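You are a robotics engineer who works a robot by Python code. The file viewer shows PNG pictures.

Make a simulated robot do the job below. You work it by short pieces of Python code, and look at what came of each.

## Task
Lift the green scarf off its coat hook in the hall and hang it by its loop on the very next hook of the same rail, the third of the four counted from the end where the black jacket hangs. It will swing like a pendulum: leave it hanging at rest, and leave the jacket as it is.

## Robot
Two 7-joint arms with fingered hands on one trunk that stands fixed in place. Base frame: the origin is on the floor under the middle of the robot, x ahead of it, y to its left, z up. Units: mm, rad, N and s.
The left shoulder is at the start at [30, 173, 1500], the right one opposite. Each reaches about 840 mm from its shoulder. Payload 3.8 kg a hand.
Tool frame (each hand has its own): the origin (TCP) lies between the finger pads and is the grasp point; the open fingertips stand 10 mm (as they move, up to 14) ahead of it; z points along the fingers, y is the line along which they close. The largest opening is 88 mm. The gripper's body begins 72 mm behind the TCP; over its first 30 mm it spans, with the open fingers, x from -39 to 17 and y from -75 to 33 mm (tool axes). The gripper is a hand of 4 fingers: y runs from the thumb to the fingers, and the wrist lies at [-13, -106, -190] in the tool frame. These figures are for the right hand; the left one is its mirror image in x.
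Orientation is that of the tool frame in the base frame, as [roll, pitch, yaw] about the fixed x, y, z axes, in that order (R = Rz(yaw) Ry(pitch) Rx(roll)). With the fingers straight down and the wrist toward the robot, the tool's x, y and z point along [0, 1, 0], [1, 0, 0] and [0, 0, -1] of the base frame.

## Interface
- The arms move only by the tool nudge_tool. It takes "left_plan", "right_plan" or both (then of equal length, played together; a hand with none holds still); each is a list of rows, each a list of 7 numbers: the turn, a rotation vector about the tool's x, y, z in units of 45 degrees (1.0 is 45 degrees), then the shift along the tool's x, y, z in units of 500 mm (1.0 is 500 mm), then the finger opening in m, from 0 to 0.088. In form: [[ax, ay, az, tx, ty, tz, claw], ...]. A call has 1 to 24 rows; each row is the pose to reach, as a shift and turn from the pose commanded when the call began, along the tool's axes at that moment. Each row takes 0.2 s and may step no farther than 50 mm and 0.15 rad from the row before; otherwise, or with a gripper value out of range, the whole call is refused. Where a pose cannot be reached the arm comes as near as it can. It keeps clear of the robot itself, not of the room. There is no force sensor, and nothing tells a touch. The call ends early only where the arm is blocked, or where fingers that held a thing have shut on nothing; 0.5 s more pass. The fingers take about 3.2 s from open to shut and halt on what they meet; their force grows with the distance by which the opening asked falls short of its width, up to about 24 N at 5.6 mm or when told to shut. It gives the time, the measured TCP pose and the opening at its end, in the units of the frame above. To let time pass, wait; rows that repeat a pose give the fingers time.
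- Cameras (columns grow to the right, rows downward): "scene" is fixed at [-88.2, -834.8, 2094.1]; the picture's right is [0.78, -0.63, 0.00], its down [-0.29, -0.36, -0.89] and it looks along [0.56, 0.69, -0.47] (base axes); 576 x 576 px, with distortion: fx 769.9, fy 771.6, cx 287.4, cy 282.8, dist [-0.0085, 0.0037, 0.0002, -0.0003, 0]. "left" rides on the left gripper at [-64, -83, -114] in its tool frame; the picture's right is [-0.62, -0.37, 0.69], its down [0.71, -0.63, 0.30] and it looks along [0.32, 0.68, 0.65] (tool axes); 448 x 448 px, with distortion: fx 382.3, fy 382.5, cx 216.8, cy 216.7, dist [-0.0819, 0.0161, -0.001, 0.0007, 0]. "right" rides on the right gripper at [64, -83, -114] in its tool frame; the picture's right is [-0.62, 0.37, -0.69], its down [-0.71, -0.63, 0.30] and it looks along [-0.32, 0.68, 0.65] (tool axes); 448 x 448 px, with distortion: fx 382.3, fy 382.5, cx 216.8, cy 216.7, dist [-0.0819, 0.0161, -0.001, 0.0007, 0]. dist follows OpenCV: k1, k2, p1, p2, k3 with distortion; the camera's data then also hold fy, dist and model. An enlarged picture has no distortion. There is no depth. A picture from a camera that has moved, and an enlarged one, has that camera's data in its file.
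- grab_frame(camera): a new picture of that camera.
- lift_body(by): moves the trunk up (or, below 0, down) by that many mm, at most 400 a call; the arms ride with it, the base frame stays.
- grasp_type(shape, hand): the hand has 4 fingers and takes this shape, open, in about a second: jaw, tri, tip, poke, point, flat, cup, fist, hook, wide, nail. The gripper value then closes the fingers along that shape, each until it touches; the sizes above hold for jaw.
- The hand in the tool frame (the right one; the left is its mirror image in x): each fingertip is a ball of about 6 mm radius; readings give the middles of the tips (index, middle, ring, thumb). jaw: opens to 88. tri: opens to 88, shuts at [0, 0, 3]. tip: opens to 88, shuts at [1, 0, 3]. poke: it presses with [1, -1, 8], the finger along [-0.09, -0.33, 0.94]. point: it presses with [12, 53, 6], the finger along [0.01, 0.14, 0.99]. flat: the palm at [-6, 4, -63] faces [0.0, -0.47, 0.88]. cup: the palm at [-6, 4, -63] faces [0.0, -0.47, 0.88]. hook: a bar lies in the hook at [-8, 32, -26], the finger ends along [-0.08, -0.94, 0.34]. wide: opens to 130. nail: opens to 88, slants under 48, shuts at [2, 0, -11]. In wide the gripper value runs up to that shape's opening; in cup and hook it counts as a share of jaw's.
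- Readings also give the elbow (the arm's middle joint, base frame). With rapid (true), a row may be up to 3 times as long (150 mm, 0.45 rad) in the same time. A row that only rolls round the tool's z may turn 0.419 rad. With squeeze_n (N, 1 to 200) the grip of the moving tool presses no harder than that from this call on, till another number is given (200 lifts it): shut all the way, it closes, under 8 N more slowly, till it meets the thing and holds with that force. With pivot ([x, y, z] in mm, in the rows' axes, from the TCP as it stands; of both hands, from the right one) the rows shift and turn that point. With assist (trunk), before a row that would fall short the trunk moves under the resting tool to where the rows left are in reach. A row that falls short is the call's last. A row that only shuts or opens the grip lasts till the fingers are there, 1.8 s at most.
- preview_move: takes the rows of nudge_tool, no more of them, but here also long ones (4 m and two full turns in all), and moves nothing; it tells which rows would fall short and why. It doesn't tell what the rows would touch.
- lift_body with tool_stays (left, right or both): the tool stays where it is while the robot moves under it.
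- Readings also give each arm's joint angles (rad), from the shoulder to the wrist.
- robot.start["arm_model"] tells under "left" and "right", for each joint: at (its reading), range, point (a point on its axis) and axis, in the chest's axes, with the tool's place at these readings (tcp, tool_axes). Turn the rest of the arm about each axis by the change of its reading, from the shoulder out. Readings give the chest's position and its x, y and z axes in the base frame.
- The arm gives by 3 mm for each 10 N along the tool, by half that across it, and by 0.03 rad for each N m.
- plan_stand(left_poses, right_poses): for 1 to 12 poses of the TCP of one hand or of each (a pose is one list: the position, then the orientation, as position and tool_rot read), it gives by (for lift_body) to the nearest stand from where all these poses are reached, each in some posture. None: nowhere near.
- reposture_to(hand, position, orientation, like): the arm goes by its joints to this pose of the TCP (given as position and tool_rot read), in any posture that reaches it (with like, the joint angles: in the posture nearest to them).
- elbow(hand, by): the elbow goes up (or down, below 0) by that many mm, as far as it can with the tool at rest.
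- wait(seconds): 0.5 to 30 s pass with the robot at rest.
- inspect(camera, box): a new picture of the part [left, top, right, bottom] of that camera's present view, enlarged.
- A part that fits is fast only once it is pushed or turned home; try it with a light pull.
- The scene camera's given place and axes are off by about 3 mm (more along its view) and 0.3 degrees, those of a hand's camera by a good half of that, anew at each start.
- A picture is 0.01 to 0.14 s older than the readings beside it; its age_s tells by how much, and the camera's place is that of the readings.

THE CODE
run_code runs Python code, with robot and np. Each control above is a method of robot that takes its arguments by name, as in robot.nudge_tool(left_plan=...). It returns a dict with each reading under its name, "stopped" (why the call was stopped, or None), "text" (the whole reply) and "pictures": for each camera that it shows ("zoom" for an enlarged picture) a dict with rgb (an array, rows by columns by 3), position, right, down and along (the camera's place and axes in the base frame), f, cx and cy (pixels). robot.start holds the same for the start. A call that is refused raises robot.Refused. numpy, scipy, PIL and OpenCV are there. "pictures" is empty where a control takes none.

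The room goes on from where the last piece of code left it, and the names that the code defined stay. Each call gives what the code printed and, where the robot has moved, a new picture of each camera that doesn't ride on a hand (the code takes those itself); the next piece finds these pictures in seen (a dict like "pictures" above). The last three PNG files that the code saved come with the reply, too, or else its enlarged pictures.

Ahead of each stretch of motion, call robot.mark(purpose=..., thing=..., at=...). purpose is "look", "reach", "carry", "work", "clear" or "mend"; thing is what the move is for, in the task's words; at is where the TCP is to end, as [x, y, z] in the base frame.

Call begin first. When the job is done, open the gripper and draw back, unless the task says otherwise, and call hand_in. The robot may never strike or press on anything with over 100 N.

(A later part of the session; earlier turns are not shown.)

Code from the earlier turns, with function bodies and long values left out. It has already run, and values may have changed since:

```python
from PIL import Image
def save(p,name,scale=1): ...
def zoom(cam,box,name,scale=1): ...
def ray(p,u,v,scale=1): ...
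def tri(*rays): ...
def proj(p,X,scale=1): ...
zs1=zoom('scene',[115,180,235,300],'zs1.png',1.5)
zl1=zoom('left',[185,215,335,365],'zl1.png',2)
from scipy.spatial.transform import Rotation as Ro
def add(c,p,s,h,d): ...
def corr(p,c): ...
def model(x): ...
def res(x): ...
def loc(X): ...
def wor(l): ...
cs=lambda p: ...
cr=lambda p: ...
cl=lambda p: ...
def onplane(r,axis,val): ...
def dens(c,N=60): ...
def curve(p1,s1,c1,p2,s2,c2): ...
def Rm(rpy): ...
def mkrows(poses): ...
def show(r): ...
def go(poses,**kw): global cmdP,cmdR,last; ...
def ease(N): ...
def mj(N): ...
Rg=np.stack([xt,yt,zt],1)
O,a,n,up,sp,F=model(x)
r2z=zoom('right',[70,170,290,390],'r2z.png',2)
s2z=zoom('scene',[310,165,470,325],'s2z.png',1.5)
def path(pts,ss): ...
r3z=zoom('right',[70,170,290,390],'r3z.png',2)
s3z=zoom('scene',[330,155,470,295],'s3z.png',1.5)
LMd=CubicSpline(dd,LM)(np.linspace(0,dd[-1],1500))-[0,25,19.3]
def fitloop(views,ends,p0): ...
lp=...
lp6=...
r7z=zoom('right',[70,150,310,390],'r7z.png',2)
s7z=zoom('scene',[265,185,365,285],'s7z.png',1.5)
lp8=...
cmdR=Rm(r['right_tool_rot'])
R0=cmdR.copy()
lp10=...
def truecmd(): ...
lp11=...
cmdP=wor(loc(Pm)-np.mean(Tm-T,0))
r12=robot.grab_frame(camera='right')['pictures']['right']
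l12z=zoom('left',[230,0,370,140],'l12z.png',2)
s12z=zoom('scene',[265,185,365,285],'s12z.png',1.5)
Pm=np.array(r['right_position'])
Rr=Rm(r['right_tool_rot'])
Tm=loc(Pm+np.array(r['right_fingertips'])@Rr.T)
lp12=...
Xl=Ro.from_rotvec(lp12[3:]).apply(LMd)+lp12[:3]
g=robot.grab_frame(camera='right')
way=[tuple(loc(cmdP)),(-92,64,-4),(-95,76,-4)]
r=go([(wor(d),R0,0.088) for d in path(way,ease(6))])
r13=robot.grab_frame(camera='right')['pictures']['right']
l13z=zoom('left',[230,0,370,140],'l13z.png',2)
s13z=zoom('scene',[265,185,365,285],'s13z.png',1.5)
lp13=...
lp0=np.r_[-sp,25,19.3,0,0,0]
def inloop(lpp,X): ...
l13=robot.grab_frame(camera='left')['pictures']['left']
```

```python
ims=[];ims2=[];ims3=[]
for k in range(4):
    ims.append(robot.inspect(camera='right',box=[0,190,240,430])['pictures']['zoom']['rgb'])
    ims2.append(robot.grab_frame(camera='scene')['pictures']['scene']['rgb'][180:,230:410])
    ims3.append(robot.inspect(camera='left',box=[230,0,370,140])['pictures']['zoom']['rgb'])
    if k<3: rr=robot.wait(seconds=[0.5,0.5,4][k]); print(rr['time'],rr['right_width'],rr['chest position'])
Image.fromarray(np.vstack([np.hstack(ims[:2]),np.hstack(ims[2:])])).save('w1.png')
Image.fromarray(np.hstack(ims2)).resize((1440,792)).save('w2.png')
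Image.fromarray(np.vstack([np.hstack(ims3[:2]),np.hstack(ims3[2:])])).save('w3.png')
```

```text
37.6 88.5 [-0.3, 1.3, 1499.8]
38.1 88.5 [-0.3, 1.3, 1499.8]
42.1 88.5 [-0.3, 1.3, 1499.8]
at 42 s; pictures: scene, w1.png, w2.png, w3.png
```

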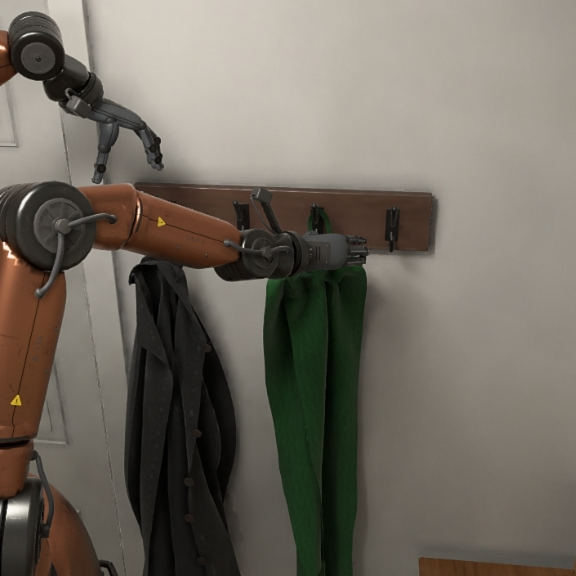

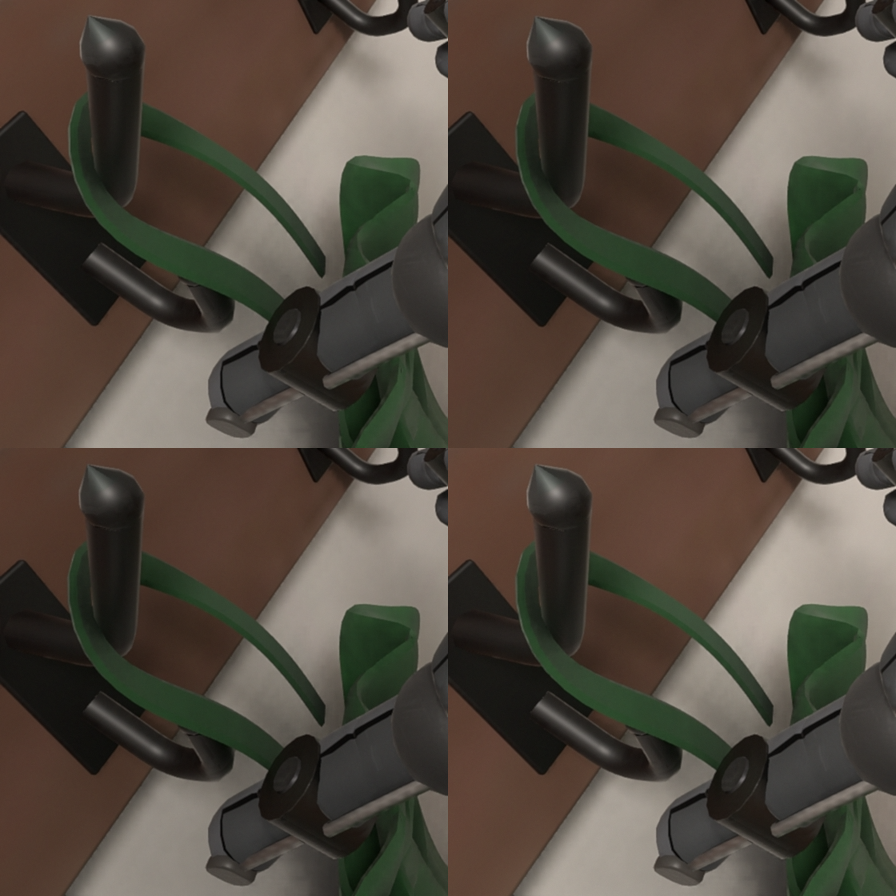

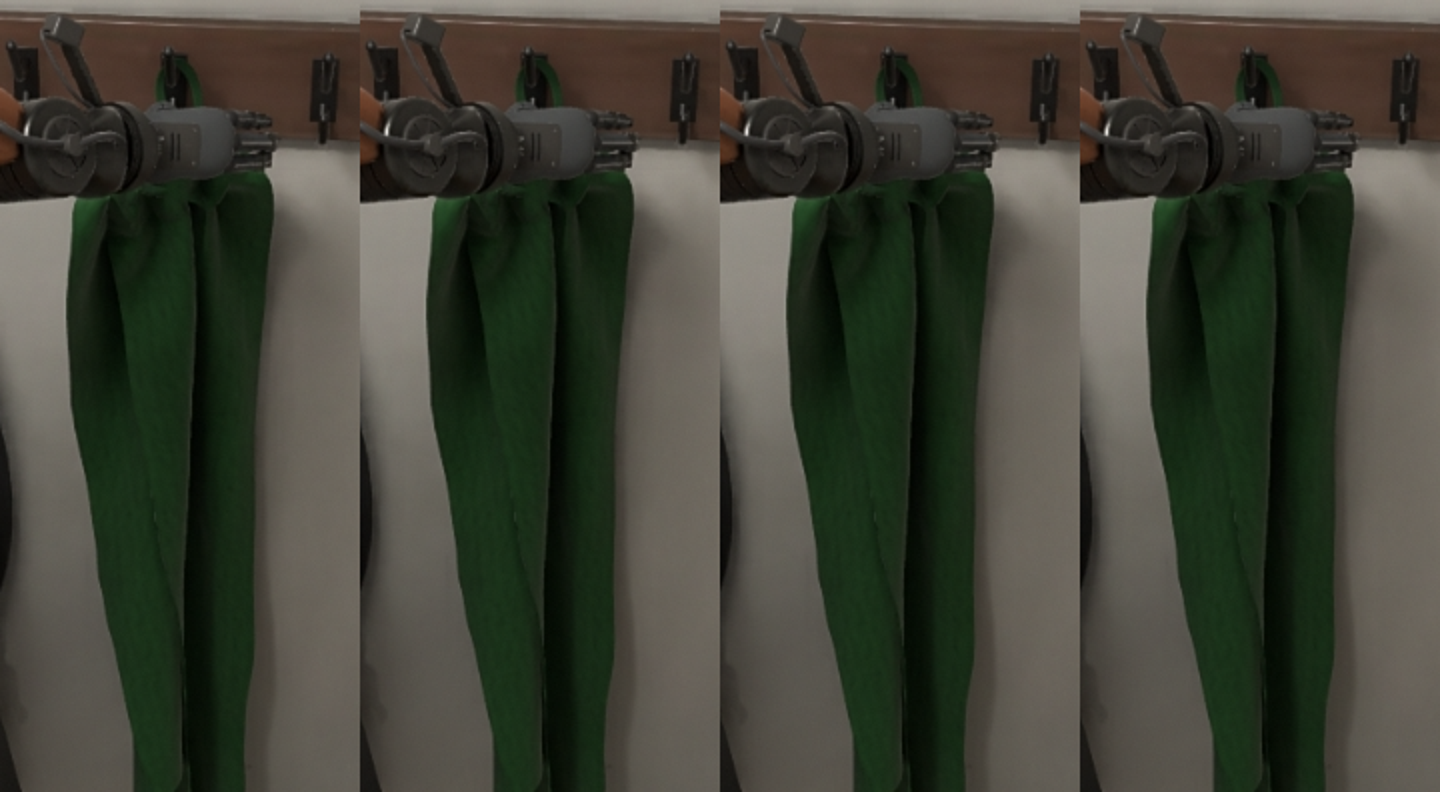

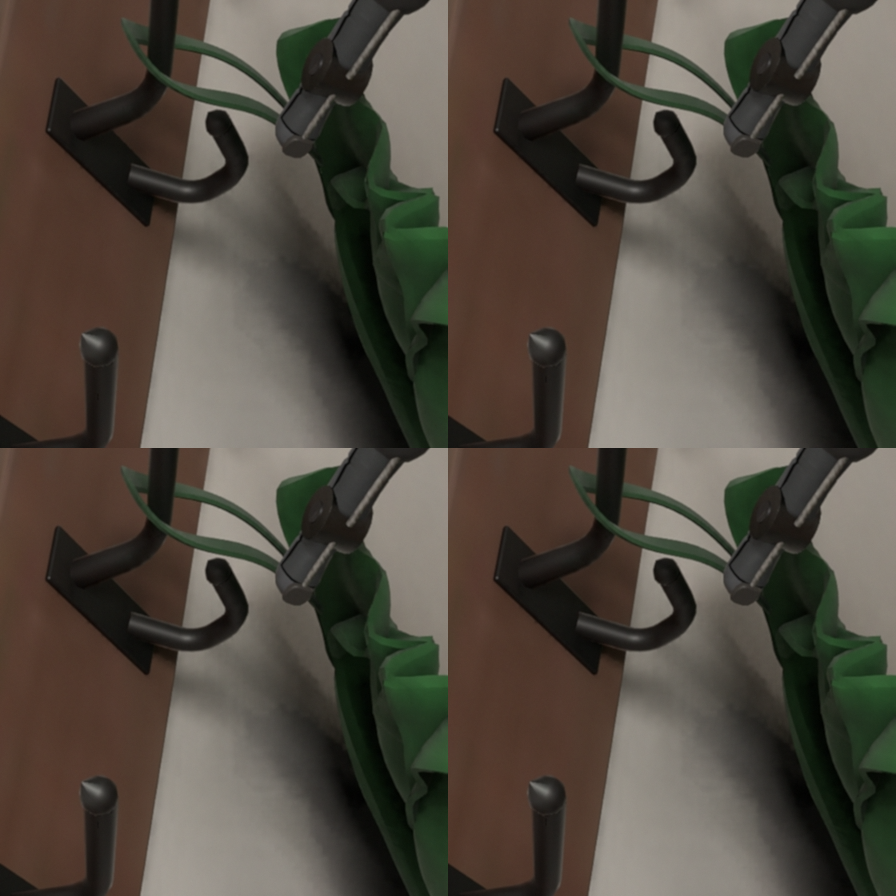

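```python
way=[tuple(loc(cmdP)),(-87,63,7),(-86.5,54,8),(-87,44,7.5)]
robot.mark(purpose='mend',thing='the loop of the green scarf, into the bend of the third hook',at=wor(way[-1]).tolist())
r=go([(wor(d),R0,0.088) for d in path(way,ease(10))])
r14=robot.grab_frame(camera='right')['pictures']['right']; save(r14,'r14.png',2)
l14z=zoom('left',[230,0,370,140],'l14z.png',2)
s14z=zoom('scene',[265,185,365,285],'s14z.png',1.5)
```

```text
t 44.6 stopped None loc [-88.03   43.848   8.772] cmd [-87.   44.    7.5] rot err [-0.001 -0.003  0.002] w 82.1
tips [[5.0, 49.7, 1.7], [-8.8, 50.4, 2.8], [-23.2, 51.1, 0.3], [-0.6, -51.2, 0.8]] q [-0.967, 0.808, -0.944, 1.55, -0.117, -0.154, 1.731] elbow [190.9, -69.4, 1759.4] chest [-0.0, -0.4, 1500.6] left [399.3, 156.4, 1723.4]
l14z.png 3.03 times; it has an f, cx and cy of its own (448, 448, 3)
s14z.png 5.76 times; it has an f, cx and cy of its own (576, 576, 3)
at 45 s; pictures: scene, r14.png, l14z.png, s14z.png
```

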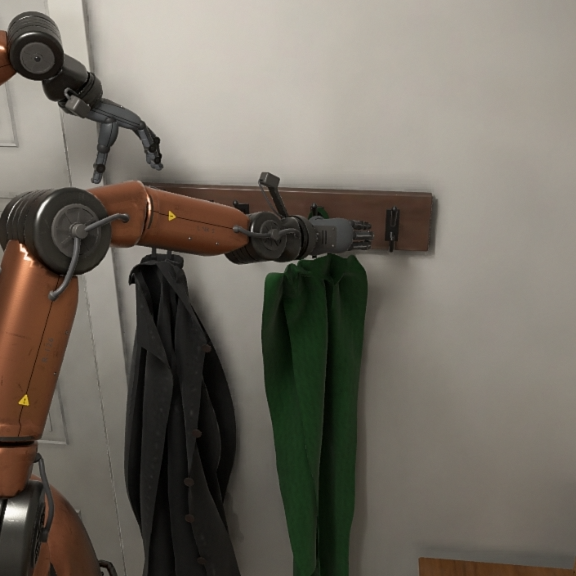

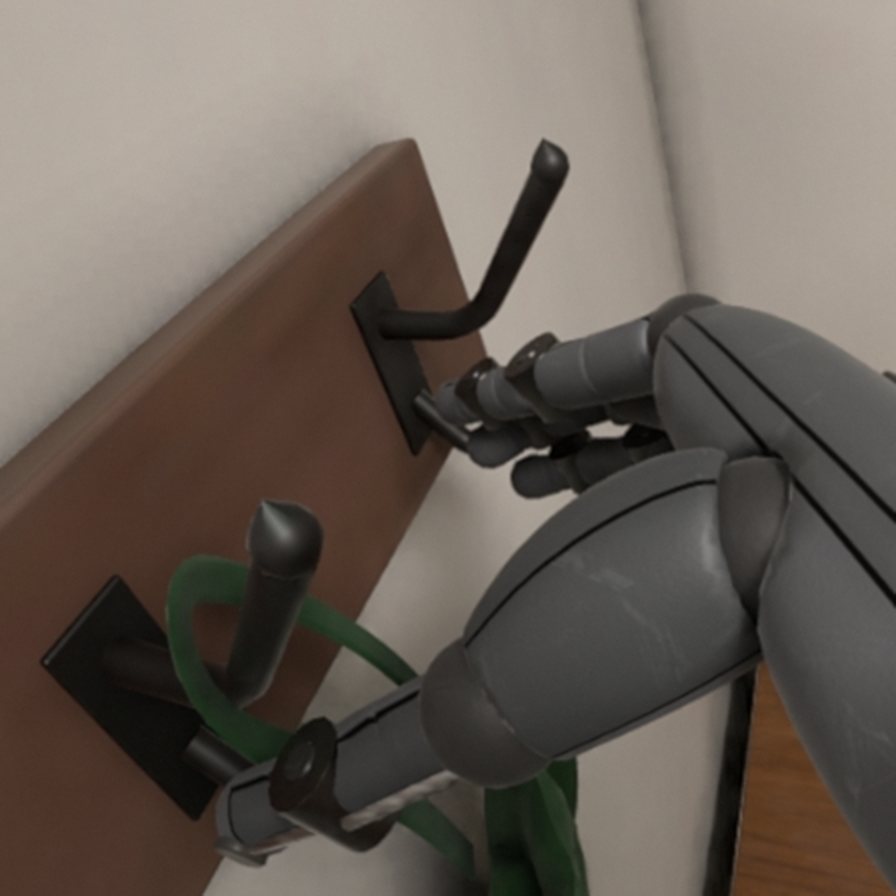

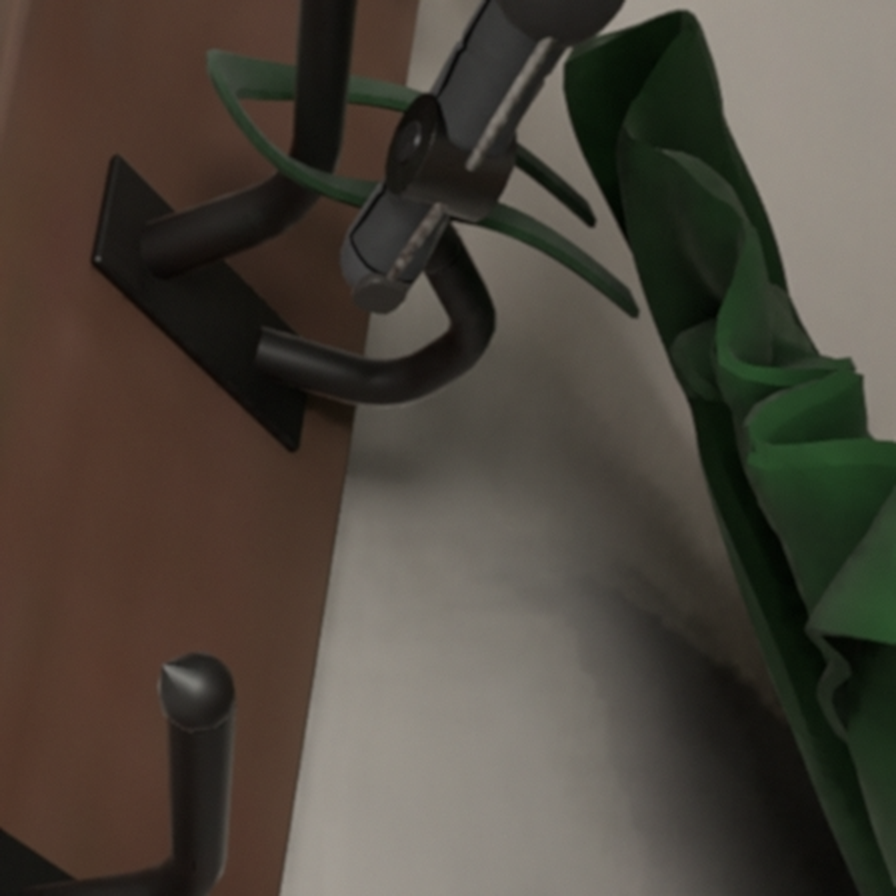

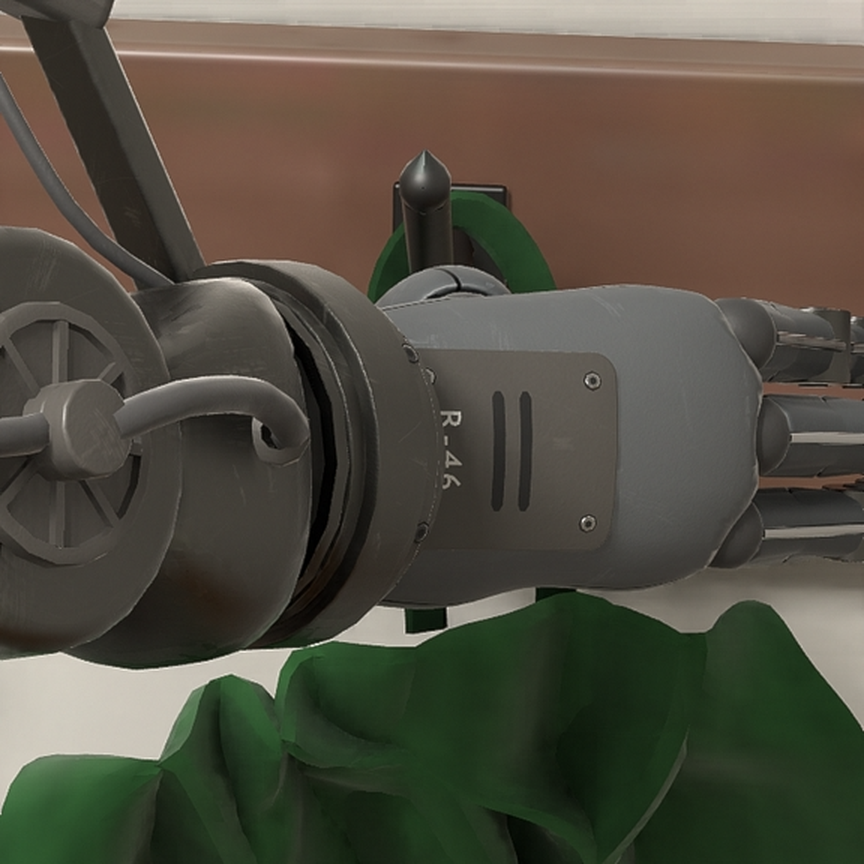

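```python
Pm=np.array(r['right_position']);Rr=Rm(r['right_tool_rot'])
Tm=loc(Pm+np.array(r['right_fingertips'])@Rr.T)
lp14=fitloop([(cr(r14),2,[(270,745),(235,730),(205,695),(185,650),(181,605),(205,578),(235,580),(320,616),(365,643),(405,674),(415,815)]),(cs(s14z),1.5,[(390,275),(465,212),(500,232),(530,275),(425,615)]),(cl(l14z),2,[(355,192),(310,177),(270,150),(238,115),(222,75),(270,82),(370,93),(405,100),(505,220),(560,250),(540,175)])],[(cr(r14),2,0,(474,864)),(cl(l14z),2,0,(636,308)),(cl(l14z),2,-1,(593,218)),(cs(s14z),1.5,0,(427,632))],lp13)
for nm,lpp in [('13',lp13),('14',lp14)]:
    print(nm,'lball',inloop(lpp,[-sp,40.7,-8]),'lknee',inloop(lpp,[-sp,36,-26]),'ubend',inloop(lpp,[-sp,31,14]),'umid',inloop(lpp,[-sp,47,31.6]))
print('thumb',Tm[3],inloop(lp14,Tm[3]))
# earlier states
lp2=fitloop([(cr(r2z),2,[(520,540),(450,500),(380,450),(325,380),(298,290),(298,200),(340,135),(480,190),(550,245),(620,315),(680,390),(720,445)]),(cs(s2z),1.5,[(398,350),(412,320),(485,320),(500,355)])],[],np.r_[0,25,19,0,0,0])
lp3=fitloop([(cr(r3z),2,[(540,583),(470,540),(415,480),(385,400),(385,300),(440,252),(520,258),(600,297),(680,345),(760,415)]),(cs(s3z),1.5,[(375,342),(405,332),(438,342),(349,600),(458,600)])],[(cr(r3z),2,0,(862,848))],np.r_[0,92,68,0,0,0])
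lp7=fitloop([(cr(r7z),2,[(540,572),(480,525),(448,460),(440,380),(455,300),(490,250),(620,282),(680,345),(735,400)]),(cs(s7z),1.5,[(385,230),(475,228),(495,250),(386,560),(521,550)])],[(cr(r7z),2,0,(770,822)),(cs(s7z),1.5,0,(395,615)),(cs(s7z),1.5,-1,(529,613))],lp8)
for nm,lpp in [('6',lp6),('7',lp7),('8',lp8),('10',lp10),('11',lp11),('12',lp12),('13',lp13),('14',lp14)]:
    Rl=Ro.from_rotvec(lpp[3:])
    print(nm,*[Rl.apply(np.array(q)-[0,25,19.3])+lpp[:3]+[sp,0,0] for q in [(0,25,19.3),(0,25,-16),(0,25,-42),(0,50,-54)]])
```

```text
apex [-120.263   28.881   34.167] rot deg [  1.149   1.458 -23.986] rms 0.7088446842959358
13 lball [ -6.042  31.134 -22.756] lknee [ -3.907  28.254 -41.011] ubend [-1.529 20.985 -1.432] umid [-8.875 33.894 17.146]
14 lball [ -7.187  33.592 -23.219] lknee [ -4.758  29.042 -41.093] ubend [-3.881 25.044 -0.991] umid [-10.888  39.91   16.205]
thumb [-139.222   43.517    7.45 ] [-22.49   30.279  -8.156]
apex [-2.064 26.975 21.122] rot deg [-9.402 -9.173 -5.764] rms 0.3761137826020693
apex [ 1.937 91.377 66.778] rot deg [ 5.878 -5.286  7.72 ] rms 0.6577463867442286
apex [-125.099   46.748   41.787] rot deg [-10.261  -8.569   8.659] rms 0.39633145777946654
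6 [ 3.915 54.687 54.012] [ 5.252 51.592 18.873] [ 6.237 49.313 -7.008] [  4.067  73.019 -21.233]
7 [-0.892 46.748 41.787] [ 4.794 40.904  7.441] [  8.982  36.599 -17.855] [  7.518  58.931 -34.231]
8 [ 4.141 29.557 36.382] [ 6.241 27.562  1.201] [  7.788  26.092 -24.711] [  9.183  50.366 -38.046]
10 [-8.917 31.622 34.878] [-4.694 31.721 -0.168] [ -1.583  31.793 -25.981] [  3.466  56.559 -37.39 ]
11 [-9.349 33.474 34.277] [-4.302 32.502 -0.647] [ -0.584  31.786 -26.37 ] [ 10.375  54.674 -37.552]
12 [ 2.758 34.458 34.93 ] [ 1.465 33.344 -0.329] [  0.513  32.523 -26.298] [ 10.783  54.707 -39.39 ]
13 [ 3.851 35.174 34.397] [ 2.75  32.917 -0.814] [  1.94   31.256 -26.748] [ 13.066  52.615 -40.495]
14 [ 3.944 28.881 34.167] [ 3.218 29.754 -1.114] [  2.683  30.397 -27.101] [ 12.604  53.53  -38.739]
at 45 s; pictures: none, as the robot has not moved
```

```python
def pivot(L):
    A_=[];b_=[]
    for lpp in L:
        Rl=Ro.from_rotvec(lpp[3:]).as_matrix(); A_.append(np.hstack([Rl,-np.eye(3)])); b_.append(-(lpp[:3]+[sp,0,0]))
    A_=np.vstack(A_);b_=np.hstack(b_); s,*_=np.linalg.lstsq(A_,b_,rcond=None)
    e=A_@s-b_; sig=np.sqrt((e**2).sum()/(len(e)-6))
    print('loop frame',s[:3]+[0,25,19.3],'hook frame',s[3:],'sig',sig,sig*np.sqrt(np.diag(np.linalg.inv(A_.T@A_))))
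pivot([lp10,lp11,lp12,lp13,lp14]); pivot([lp8,lp10,lp11,lp12,lp13,lp14]); pivot([lp11,lp12,lp13,lp14])
def tipsin(lpp,L,tips): return np.array([inloop(lpp,loc(wor(L)+Rg@np.array(t))) for t in tips])
print('2',tipsin(lp2,[-0.2,33.3,-18],[[5.0, 21.2, 2.9], [-9.3, 19.6, 1.9], [-22.4, 20.5, 0.2], [1.3, -19.4, 2.6]]))
print('3',tipsin(lp3,[0.7,97.5,43.7],[[5.1, 20.3, 2.8], [-9.5, 19.4, 2.7], [-21.5, 16.9, 0.1], [-1.8, -21.2, 1.9]]))
print('5',tipsin(lp,[-123.8,90.8,48.3],[[3.1, 17.1, 3.0], [-9.2, 12.7, 1.6], [-21.8, 15.6, -1.4], [-2.2, -16.5, 1.1]]))
print('6',tipsin(lp6,[-124.3,37.6,11],[[6.6, 15.8, 2.9], [-9.4, 7.6, -0.2], [-21.6, 6.6, -1.9], [1.2, -8.1, 0.1]]))
print('7',tipsin(lp7,[-121.8,28.7,6.9],[[4.1, 11.7, 2.3], [-10.1, 16.0, 4.6], [-23.5, 21.8, 1.5], [-2.7, -17.1, 2.3]]))
print('8',tipsin(lp8,[-125,32.3,9],[[5.1, 30.1, 4.0], [-9.5, 36.8, 2.3], [-22.9, 36.8, -0.2], [3.0, -16.9, -0.1]]))
lpj=fitloop([(cl(zl1),2,[(690,563),(600,545),(500,528),(400,510),(320,478),(270,420),(252,365),(380,275),(450,285),(520,310),(600,340),(690,370)]),(cs(zs1),1.5,[(281,520),(283,440),(285,360),(297,300),(320,255),(400,240),(422,290),(423,350),(408,420),(394,490),(390,545)])],[(cl(zl1),2,0,(740,574)),(cl(zl1),2,-1,(774,398)),(cs(zs1),1.5,0,(280,556)),(cs(zs1),1.5,-1,(389,567))],np.r_[-3*sp,25,19,0,0,0])
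Rl=Ro.from_rotvec(lpj[3:]); print(*[Rl.apply(np.array(q)-[0,25,19.3])+lpj[:3]+[3*sp,0,0] for q in [(0,25,19.3),(0,25,-16),(0,25,-42),(0,50,-54)]])
```

```text
loop frame [ -1.609  20.509 -54.641] hook frame [ -2.073  27.744 -39.106] sig 0.7729831495053453 [2.833 3.499 5.357 2.458 3.677 5.423]
loop frame [  4.044  38.131 -60.114] hook frame [ 10.293  41.238 -44.29 ] sig 2.1466601514644528 [ 4.915  5.758 12.521  4.846  5.683 12.582]
loop frame [ -5.35   28.977 -56.6  ] hook frame [ -1.852  36.97  -41.377] sig 0.8771057544274534 [ 6.788 10.208  6.468  5.328 10.942  6.633]
2 [[ 16.575  34.825 -18.506]
 [ 12.311  42.802 -29.742]
 [ 10.715  51.044 -39.98 ]
 [-24.     32.388 -15.356]]
3 [[ 17.108  22.098  -1.706]
 [ 15.607  26.413 -15.603]
 [ 13.029  32.594 -26.193]
 [-23.998  30.631  -4.559]]
5 [[ 12.026  18.037  -1.91 ]
 [  7.253  23.741 -12.74 ]
 [  9.911  30.125 -24.07 ]
 [-21.142  25.715  -3.164]]
6 [[  8.244   5.198 -20.902]
 [  0.663  16.086 -33.425]
 [  0.029  23.251 -43.475]
 [-15.122  12.636 -23.532]]
7 [[  6.848   7.847 -17.794]
 [  9.686  13.001 -31.607]
 [ 15.125  22.011 -42.192]
 [-21.739  15.417 -18.868]]
8 [[ 23.711  24.15   -6.43 ]
 [ 29.44   32.076 -19.286]
 [ 28.563  40.031 -30.32 ]
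 [-23.324  27.46   -3.784]]
apex [-372.489   25.841   19.723] rot deg [10.001  1.426  3.328] rms 0.44563157869075815
[ 0.132 25.841 19.723] [ -0.92   31.942 -15.03 ] [ -1.695  36.435 -40.627] [ -3.442  63.088 -48.084]
at 45 s; pictures: none, as the robot has not moved
```

```python
def Rhand(pitch,tw):
    p=np.radians(pitch); t=np.radians(tw)
    y=a*np.cos(t)+n*np.sin(t); nn=-a*np.sin(t)+n*np.cos(t)
    z=-nn*np.cos(p)-up*np.sin(p); return np.stack([np.cross(y,z),y,z],1)
def fromloop(lpp,q): return Ro.from_rotvec(lpp[3:]).apply(np.array(q,float)-[0,25,19.3])+lpp[:3]
def slerp(Ra,Rb,s): return Ra@Ro.from_rotvec(Ro.from_matrix(Ra.T@Rb).as_rotvec()*s).as_matrix()
Rb=Rhand(9,-23)
th0=loc(cmdP+cmdR@np.array([0,-50,2.]))
thw=[th0,fromloop(lp14,(-30,32,-9)),fromloop(lp14,(-31,28,-9)),fromloop(lp14,(-30,23.5,-9))]
ss=ease(12); Ra=cmdR.copy(); poses=[]
for s,th in zip(ss,path(thw,ss)):
    Rk=slerp(Ra,Rb,s); g=88+(48-88)*s
    poses.append((wor(th)-Rk@np.array([0,-(g/2+6),2.]),Rk,g/1000))
print(np.array([loc(p[0]) for p in poses])[[0,3,6,9,11]])
pv=robot.preview_move(right_plan=mkrows(poses)); print(pv['text'])
if 'every row is in reach' in pv['text']:
    robot.mark(purpose='mend',thing='the loop of the green scarf, to grip it anew',at=poses[-1][0].tolist())
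    r=go(poses)
    r15=robot.grab_frame(camera='right')['pictures']['right']; save(r15,'r15.png',2)
    l15z=zoom('left',[230,0,370,140],'l15z.png',2)
    s15z=zoom('scene',[265,185,365,285],'s15z.png',1.5)
```

```text
[[ -87.641   44.151    7.479]
 [ -96.296   44.271    7.283]
 [-109.927   39.775    7.082]
 [-118.876   32.093    7.038]
 [-120.468   30.493    7.039]]
every row is in reach
right fingertips at the last pose, as now bent (base frame): [[715.0, 22.0, 1609.0], [715.0, 20.0, 1595.0], [714.0, 15.0, 1582.0], [620.0, 59.0, 1605.0]]
t 47.6 stopped None loc [-120.853   29.312    8.072] cmd [-120.468   30.493    7.039] rot err [-0.002 -0.006 -0.001] w 49.4
tips [[3.9, 30.2, 2.5], [-9.0, 33.0, 2.8], [-22.3, 36.1, 0.8], [0.4, -30.4, 2.1]] q [-0.499, 0.67, -0.38, 1.562, -0.723, -0.494, 1.969] elbow [236.8, -161.4, 1755.1] chest [1.1, 1.0, 1499.5] left [399.3, 156.2, 1723.4]
l15z.png 3.03 times; it has an f, cx and cy of its own (448, 448, 3)
s15z.png 5.76 times; it has an f, cx and cy of its own (576, 576, 3)
at 48 s; pictures: scene, r15.png, l15z.png, s15z.png
```

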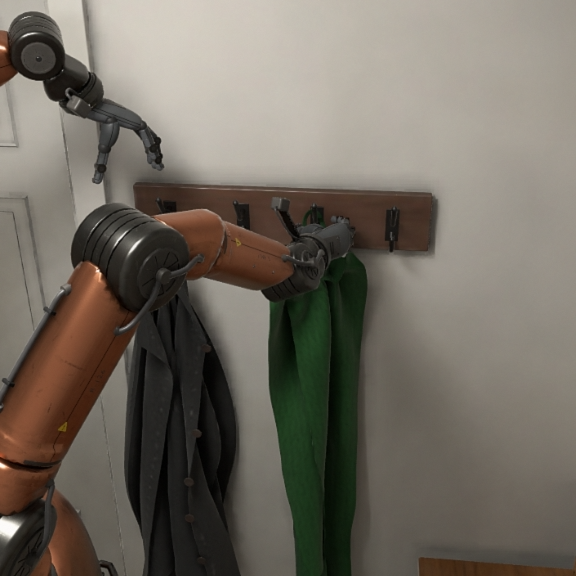

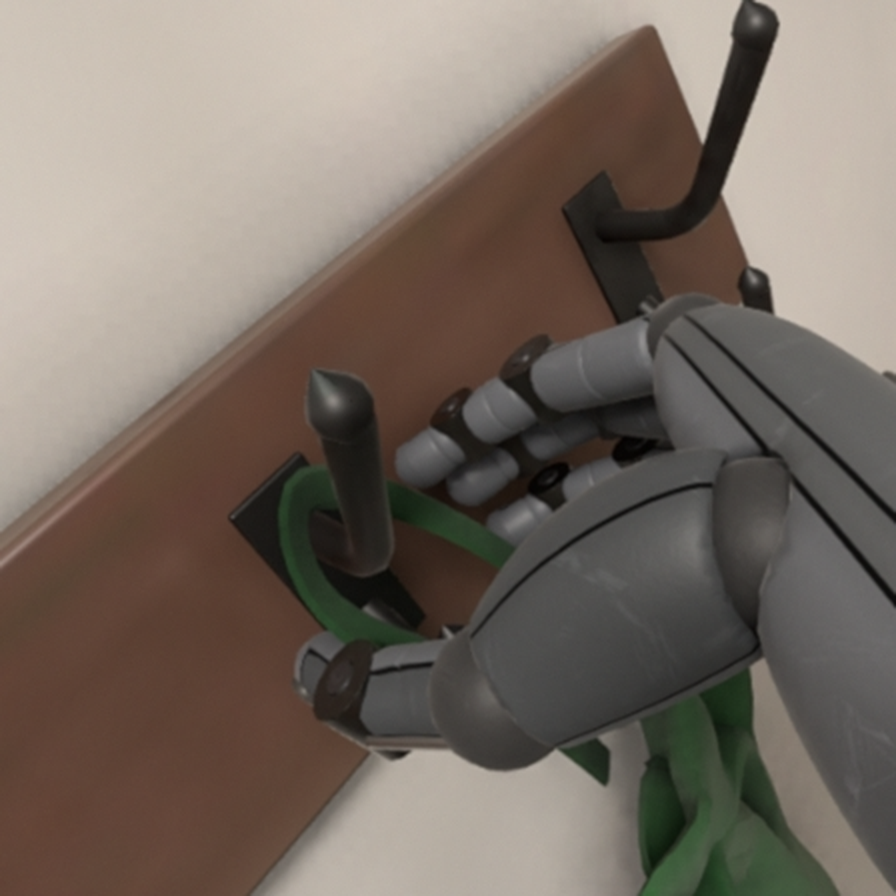

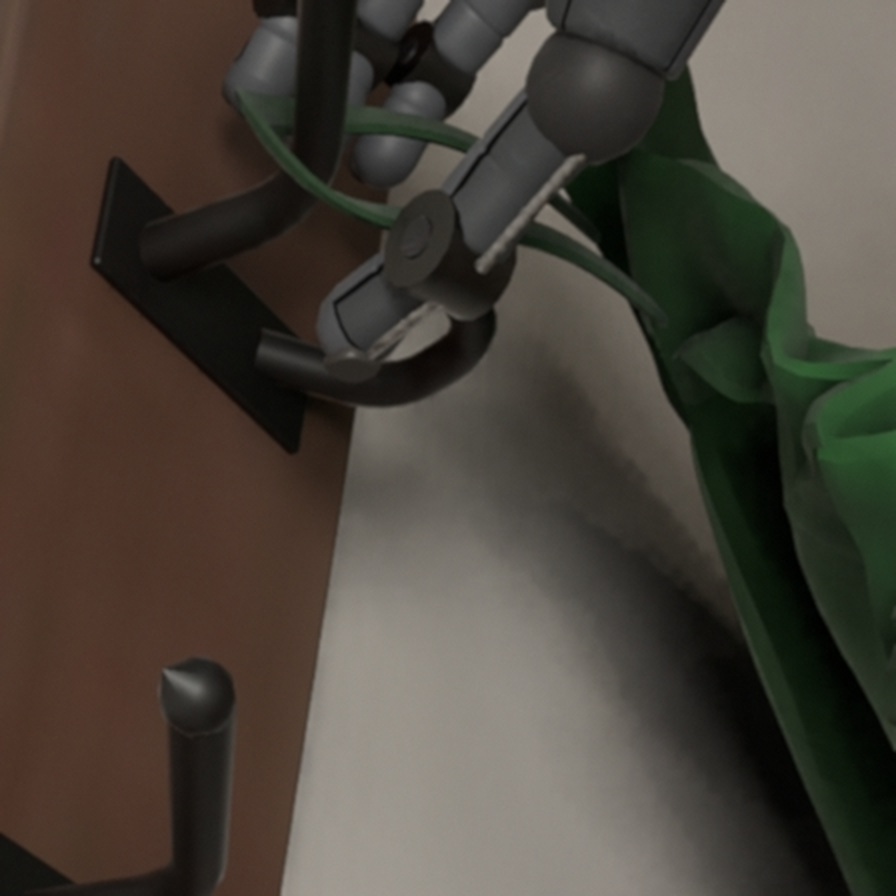

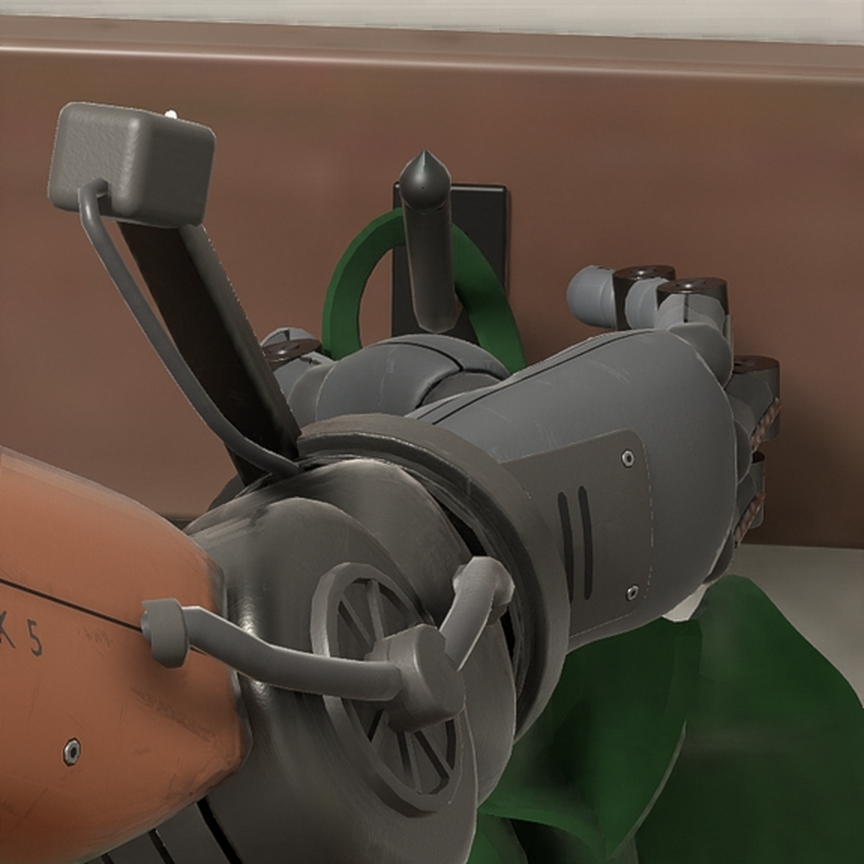

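```python
Pm=np.array(r['right_position']);Rr=Rm(r['right_tool_rot'])
Tm=loc(Pm+np.array(r['right_fingertips'])@Rr.T)
lp15=fitloop([(cr(r15),2,[(390,638),(345,622),(315,592),(295,550),(293,500),(315,483),(405,505),(450,524),(500,552),(585,757)]),(cs(s15z),1.5,[(341,335),(345,290),(362,250),(390,230),(470,265),(495,315),(510,355)]),(cl(l15z),2,[(380,215),(335,198),(290,162),(258,125),(275,112),(370,121),(420,127),(460,138),(545,238),(600,268)])],[(cr(r15),2,0,(608,768)),(cl(l15z),2,0,(662,320))],lp11)
print('tips',Tm); print('tips in loop',np.array([inloop(lp15,t) for t in Tm]))
for nm,lpp in [('15',lp15)]:
    print(nm,'lball',inloop(lpp,[-sp,40.7,-8]),'lknee',inloop(lpp,[-sp,36,-26]),'ubend',inloop(lpp,[-sp,31,14]),'umid',inloop(lpp,[-sp,47,31.6]))
    print(*[fromloop(lpp,q)+[sp,0,0] for q in [(0,25,19.3),(0,25,-16),(0,25,-42),(0,50,-54)]])
pivot([lp10,lp11,lp12,lp13,lp14,lp15])
r15z=zoom('right',[110,180,340,410],'r15z.png',2)
s15y=zoom('scene',[230,180,400,350],'s15y.png',1.5)
```

```text
apex [-129.625   36.274   35.278] rot deg [ -0.916  -4.049 -31.308] rms 1.0938422777427517
tips [[ -94.25    14.697   11.562]
 [ -90.954   15.252   -1.211]
 [ -86.472   17.84   -14.007]
 [-149.685   39.184    8.079]]
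tips in loop [[ 39.637  24.866  -7.314]
 [ 41.246  27.006 -20.243]
 [ 42.808  31.5   -33.2  ]
 [-20.542  16.961  -6.469]]
15 lball [ -0.769  31.44  -24.058] lknee [  0.383  27.359 -42.171] ubend [ 5.832 23.233 -2.444] umid [-1.209 36.966 15.655]
[-5.418 36.274 35.278] [-3.198 35.073  0.069] [ -1.563  34.189 -25.865] [ 12.184  55.139 -37.743]
loop frame [ -1.092  26.574 -60.766] hook frame [  0.594  33.446 -45.148] sig 1.0920632968069666 [3.38  3.79  6.541 3.092 3.93  6.6  ]
r15z.png 1.89 times; it has an f, cx and cy of its own (448, 448, 3)
s15y.png 3.39 times; it has an f, cx and cy of its own (576, 576, 3)
at 48 s; pictures: r15z.png, s15y.png
```

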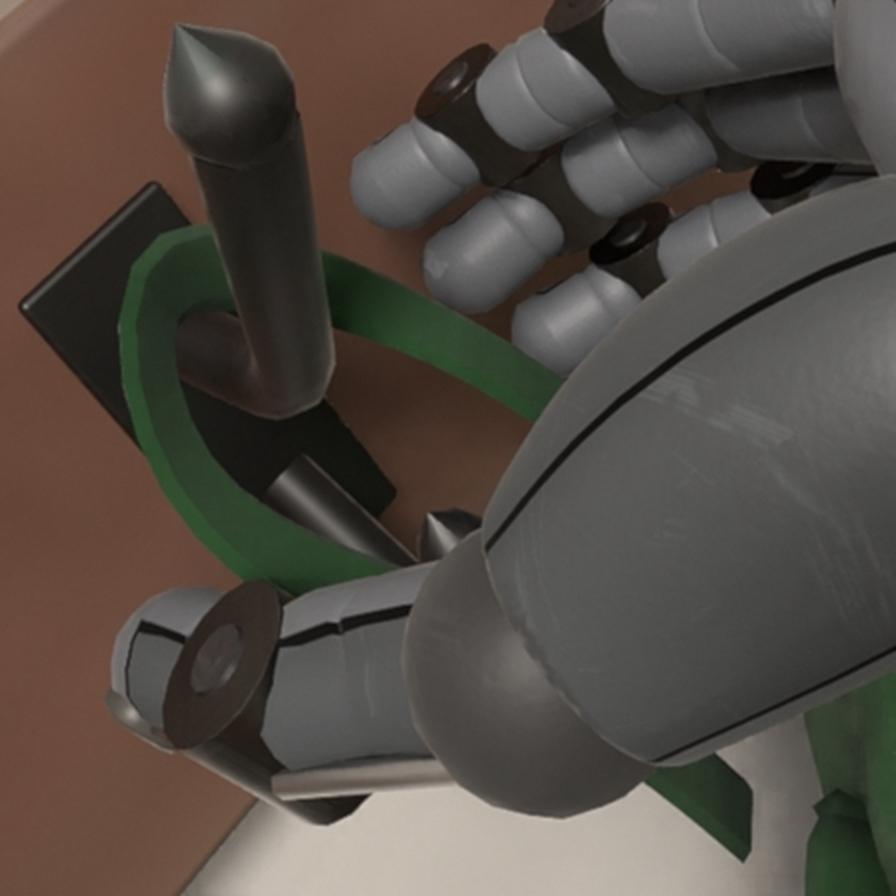

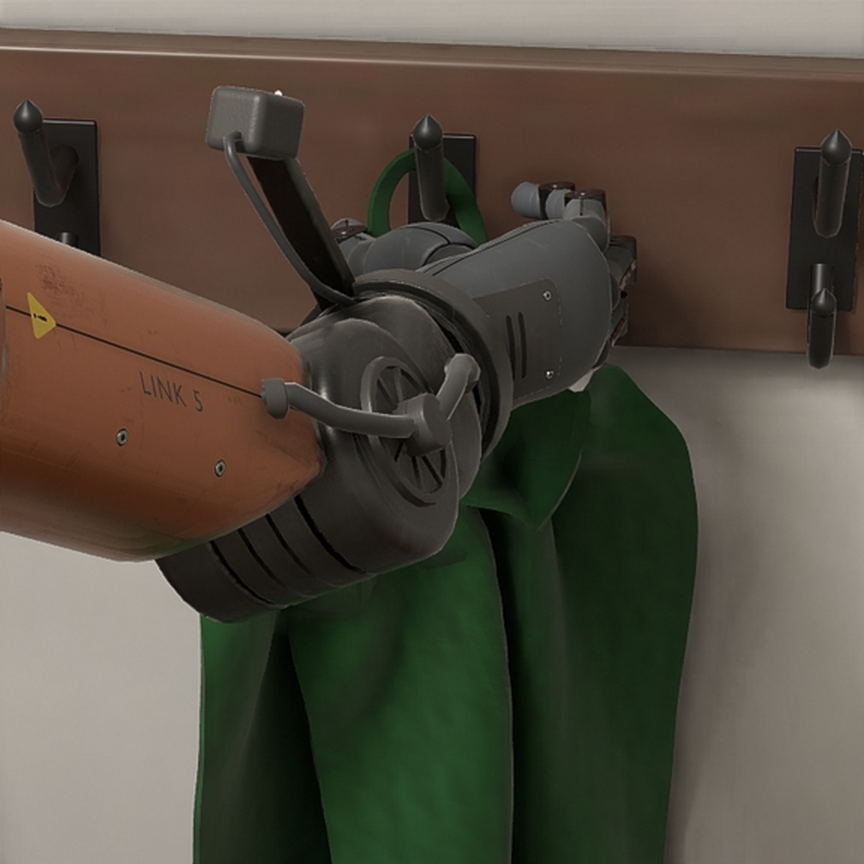

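```python
robot.mark(purpose='mend',thing='the loop of the green scarf, to grip it anew',at=cmdP.tolist())
r=go([(cmdP.copy(),cmdR.copy(),0.024)],squeeze_n=10)
r16=robot.grab_frame(camera='right')['pictures']['right']; save(r16,'r16.png',2)
l16z=zoom('left',[230,0,370,140],'l16z.png',2)
s16z=zoom('scene',[265,185,365,285],'s16z.png',1.5)
```

```text
t 50.2 stopped None loc [-120.004   29.594    7.872] cmd [-120.468   30.493    7.039] rot err [-0.007 -0.006 -0.002] w 28.0
tips [[5.5, 23.0, 4.1], [-8.8, 16.1, 1.3], [-23.2, 16.8, 0.4], [1.6, -15.1, 0.9]] q [-0.503, 0.67, -0.384, 1.564, -0.716, -0.496, 1.965] elbow [236.8, -161.4, 1755.1] chest [-0.6, -1.2, 1498.1] left [400.0, 154.1, 1723.2]
l16z.png 3.03 times; it has an f, cx and cy of its own (448, 448, 3)
s16z.png 5.76 times; it has an f, cx and cy of its own (576, 576, 3)
at 50 s; pictures: scene, r16.png, l16z.png, s16z.png
```

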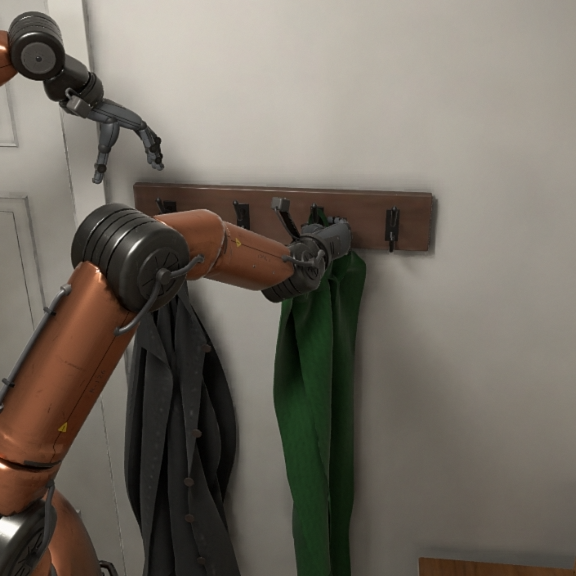

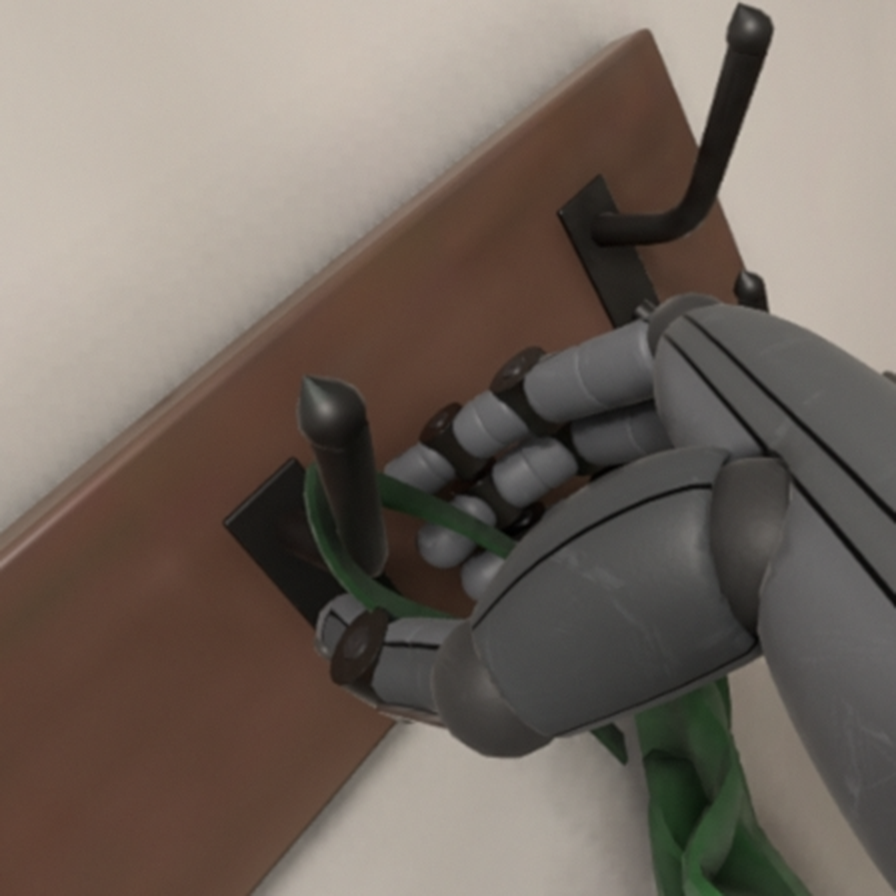

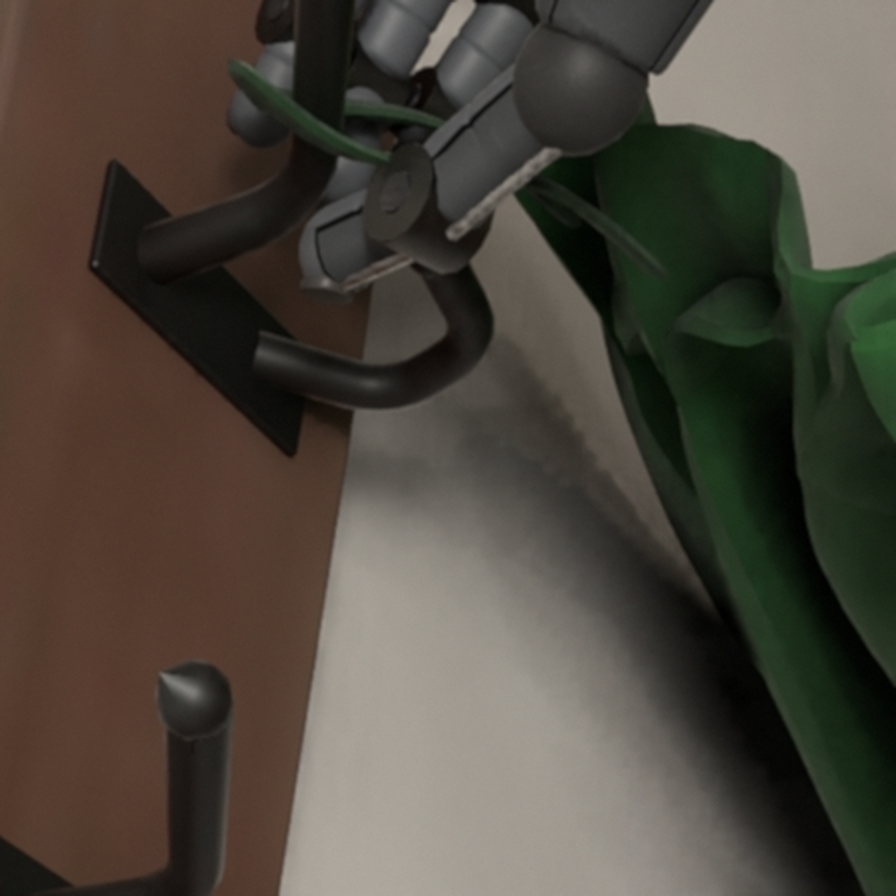

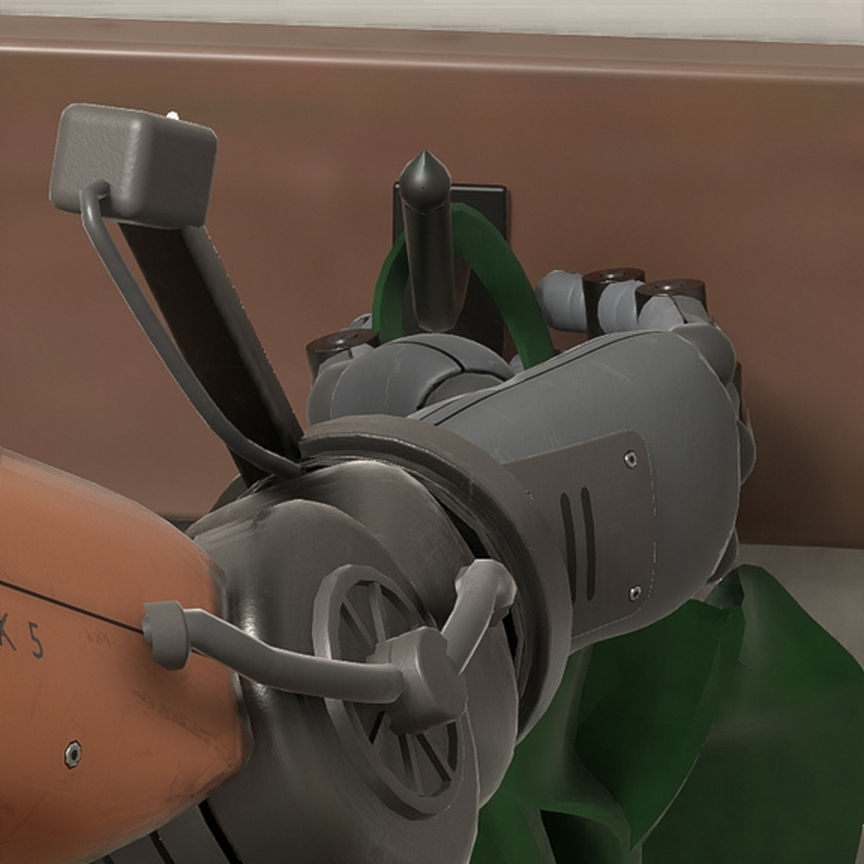

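```python
Pm=np.array(r['right_position']);Rr=Rm(r['right_tool_rot'])
Tm=loc(Pm+np.array(r['right_fingertips'])@Rr.T)
lp16=fitloop([(cr(r16),2,[(420,611),(385,598),(355,580),(330,545),(316,505),(395,493),(430,510),(470,527),(505,547),(605,735)]),(cs(s16z),1.5,[(389,320),(393,275),(465,222),(495,255),(520,300),(538,350)]),(cl(l16z),2,[(375,155),(335,140),(295,118),(260,92),(238,70),(370,109),(420,116),(570,202),(620,236)])],[(cr(r16),2,0,(625,752)),(cl(l16z),2,0,(664,271))],lp15)
print('tips',Tm); print('tips in loop',np.array([inloop(lp16,t) for t in Tm]))
for nm,lpp in [('16',lp16)]:
    print(nm,'lball',inloop(lpp,[-sp,40.7,-8]),'lknee',inloop(lpp,[-sp,36,-26]),'ubend',inloop(lpp,[-sp,31,14]),'umid',inloop(lpp,[-sp,47,31.6]))
    print(*[fromloop(lpp,q)+[sp,0,0] for q in [(0,25,19.3),(0,25,-16),(0,25,-42),(0,50,-54)]])
pivot([lp10,lp11,lp12,lp13,lp14,lp15,lp16])
r16z=zoom('right',[110,180,340,410],'r16z.png',2)
l16=robot.grab_frame(camera='left')['pictures']['left']; save(l16,'l16.png',2)
```

```text
apex [-122.876   35.419   36.116] rot deg [  0.618   2.445 -41.301] rms 0.6888398062596752
tips [[-100.693   16.189   12.712]
 [-105.063   23.516   -0.968]
 [-103.133   26.202  -15.03 ]
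 [-134.387   34.35     9.255]]
tips in loop [[ 30.331  25.308  -2.826]
 [ 22.804  27.995 -16.828]
 [ 23.082  31.354 -30.874]
 [ -6.784  16.73   -7.917]]
16 lball [ -2.595  28.303 -24.952] lknee [  1.275  24.859 -42.82 ] ubend [ 2.862 20.909 -2.734] umid [-8.444 32.844 14.456]
[ 1.331 35.419 36.116] [ 0.084 36.287  0.849] [ -0.835  36.926 -25.127] [ 15.242  56.002 -37.237]
loop frame [  4.79   31.542 -55.692] hook frame [  7.516  36.262 -39.739] sig 1.4846232168512472 [3.348 4.082 8.622 3.225 4.107 8.657]
r16z.png 1.89 times; it has an f, cx and cy of its own (448, 448, 3)
at 50 s; pictures: r16z.png, l16.png
```

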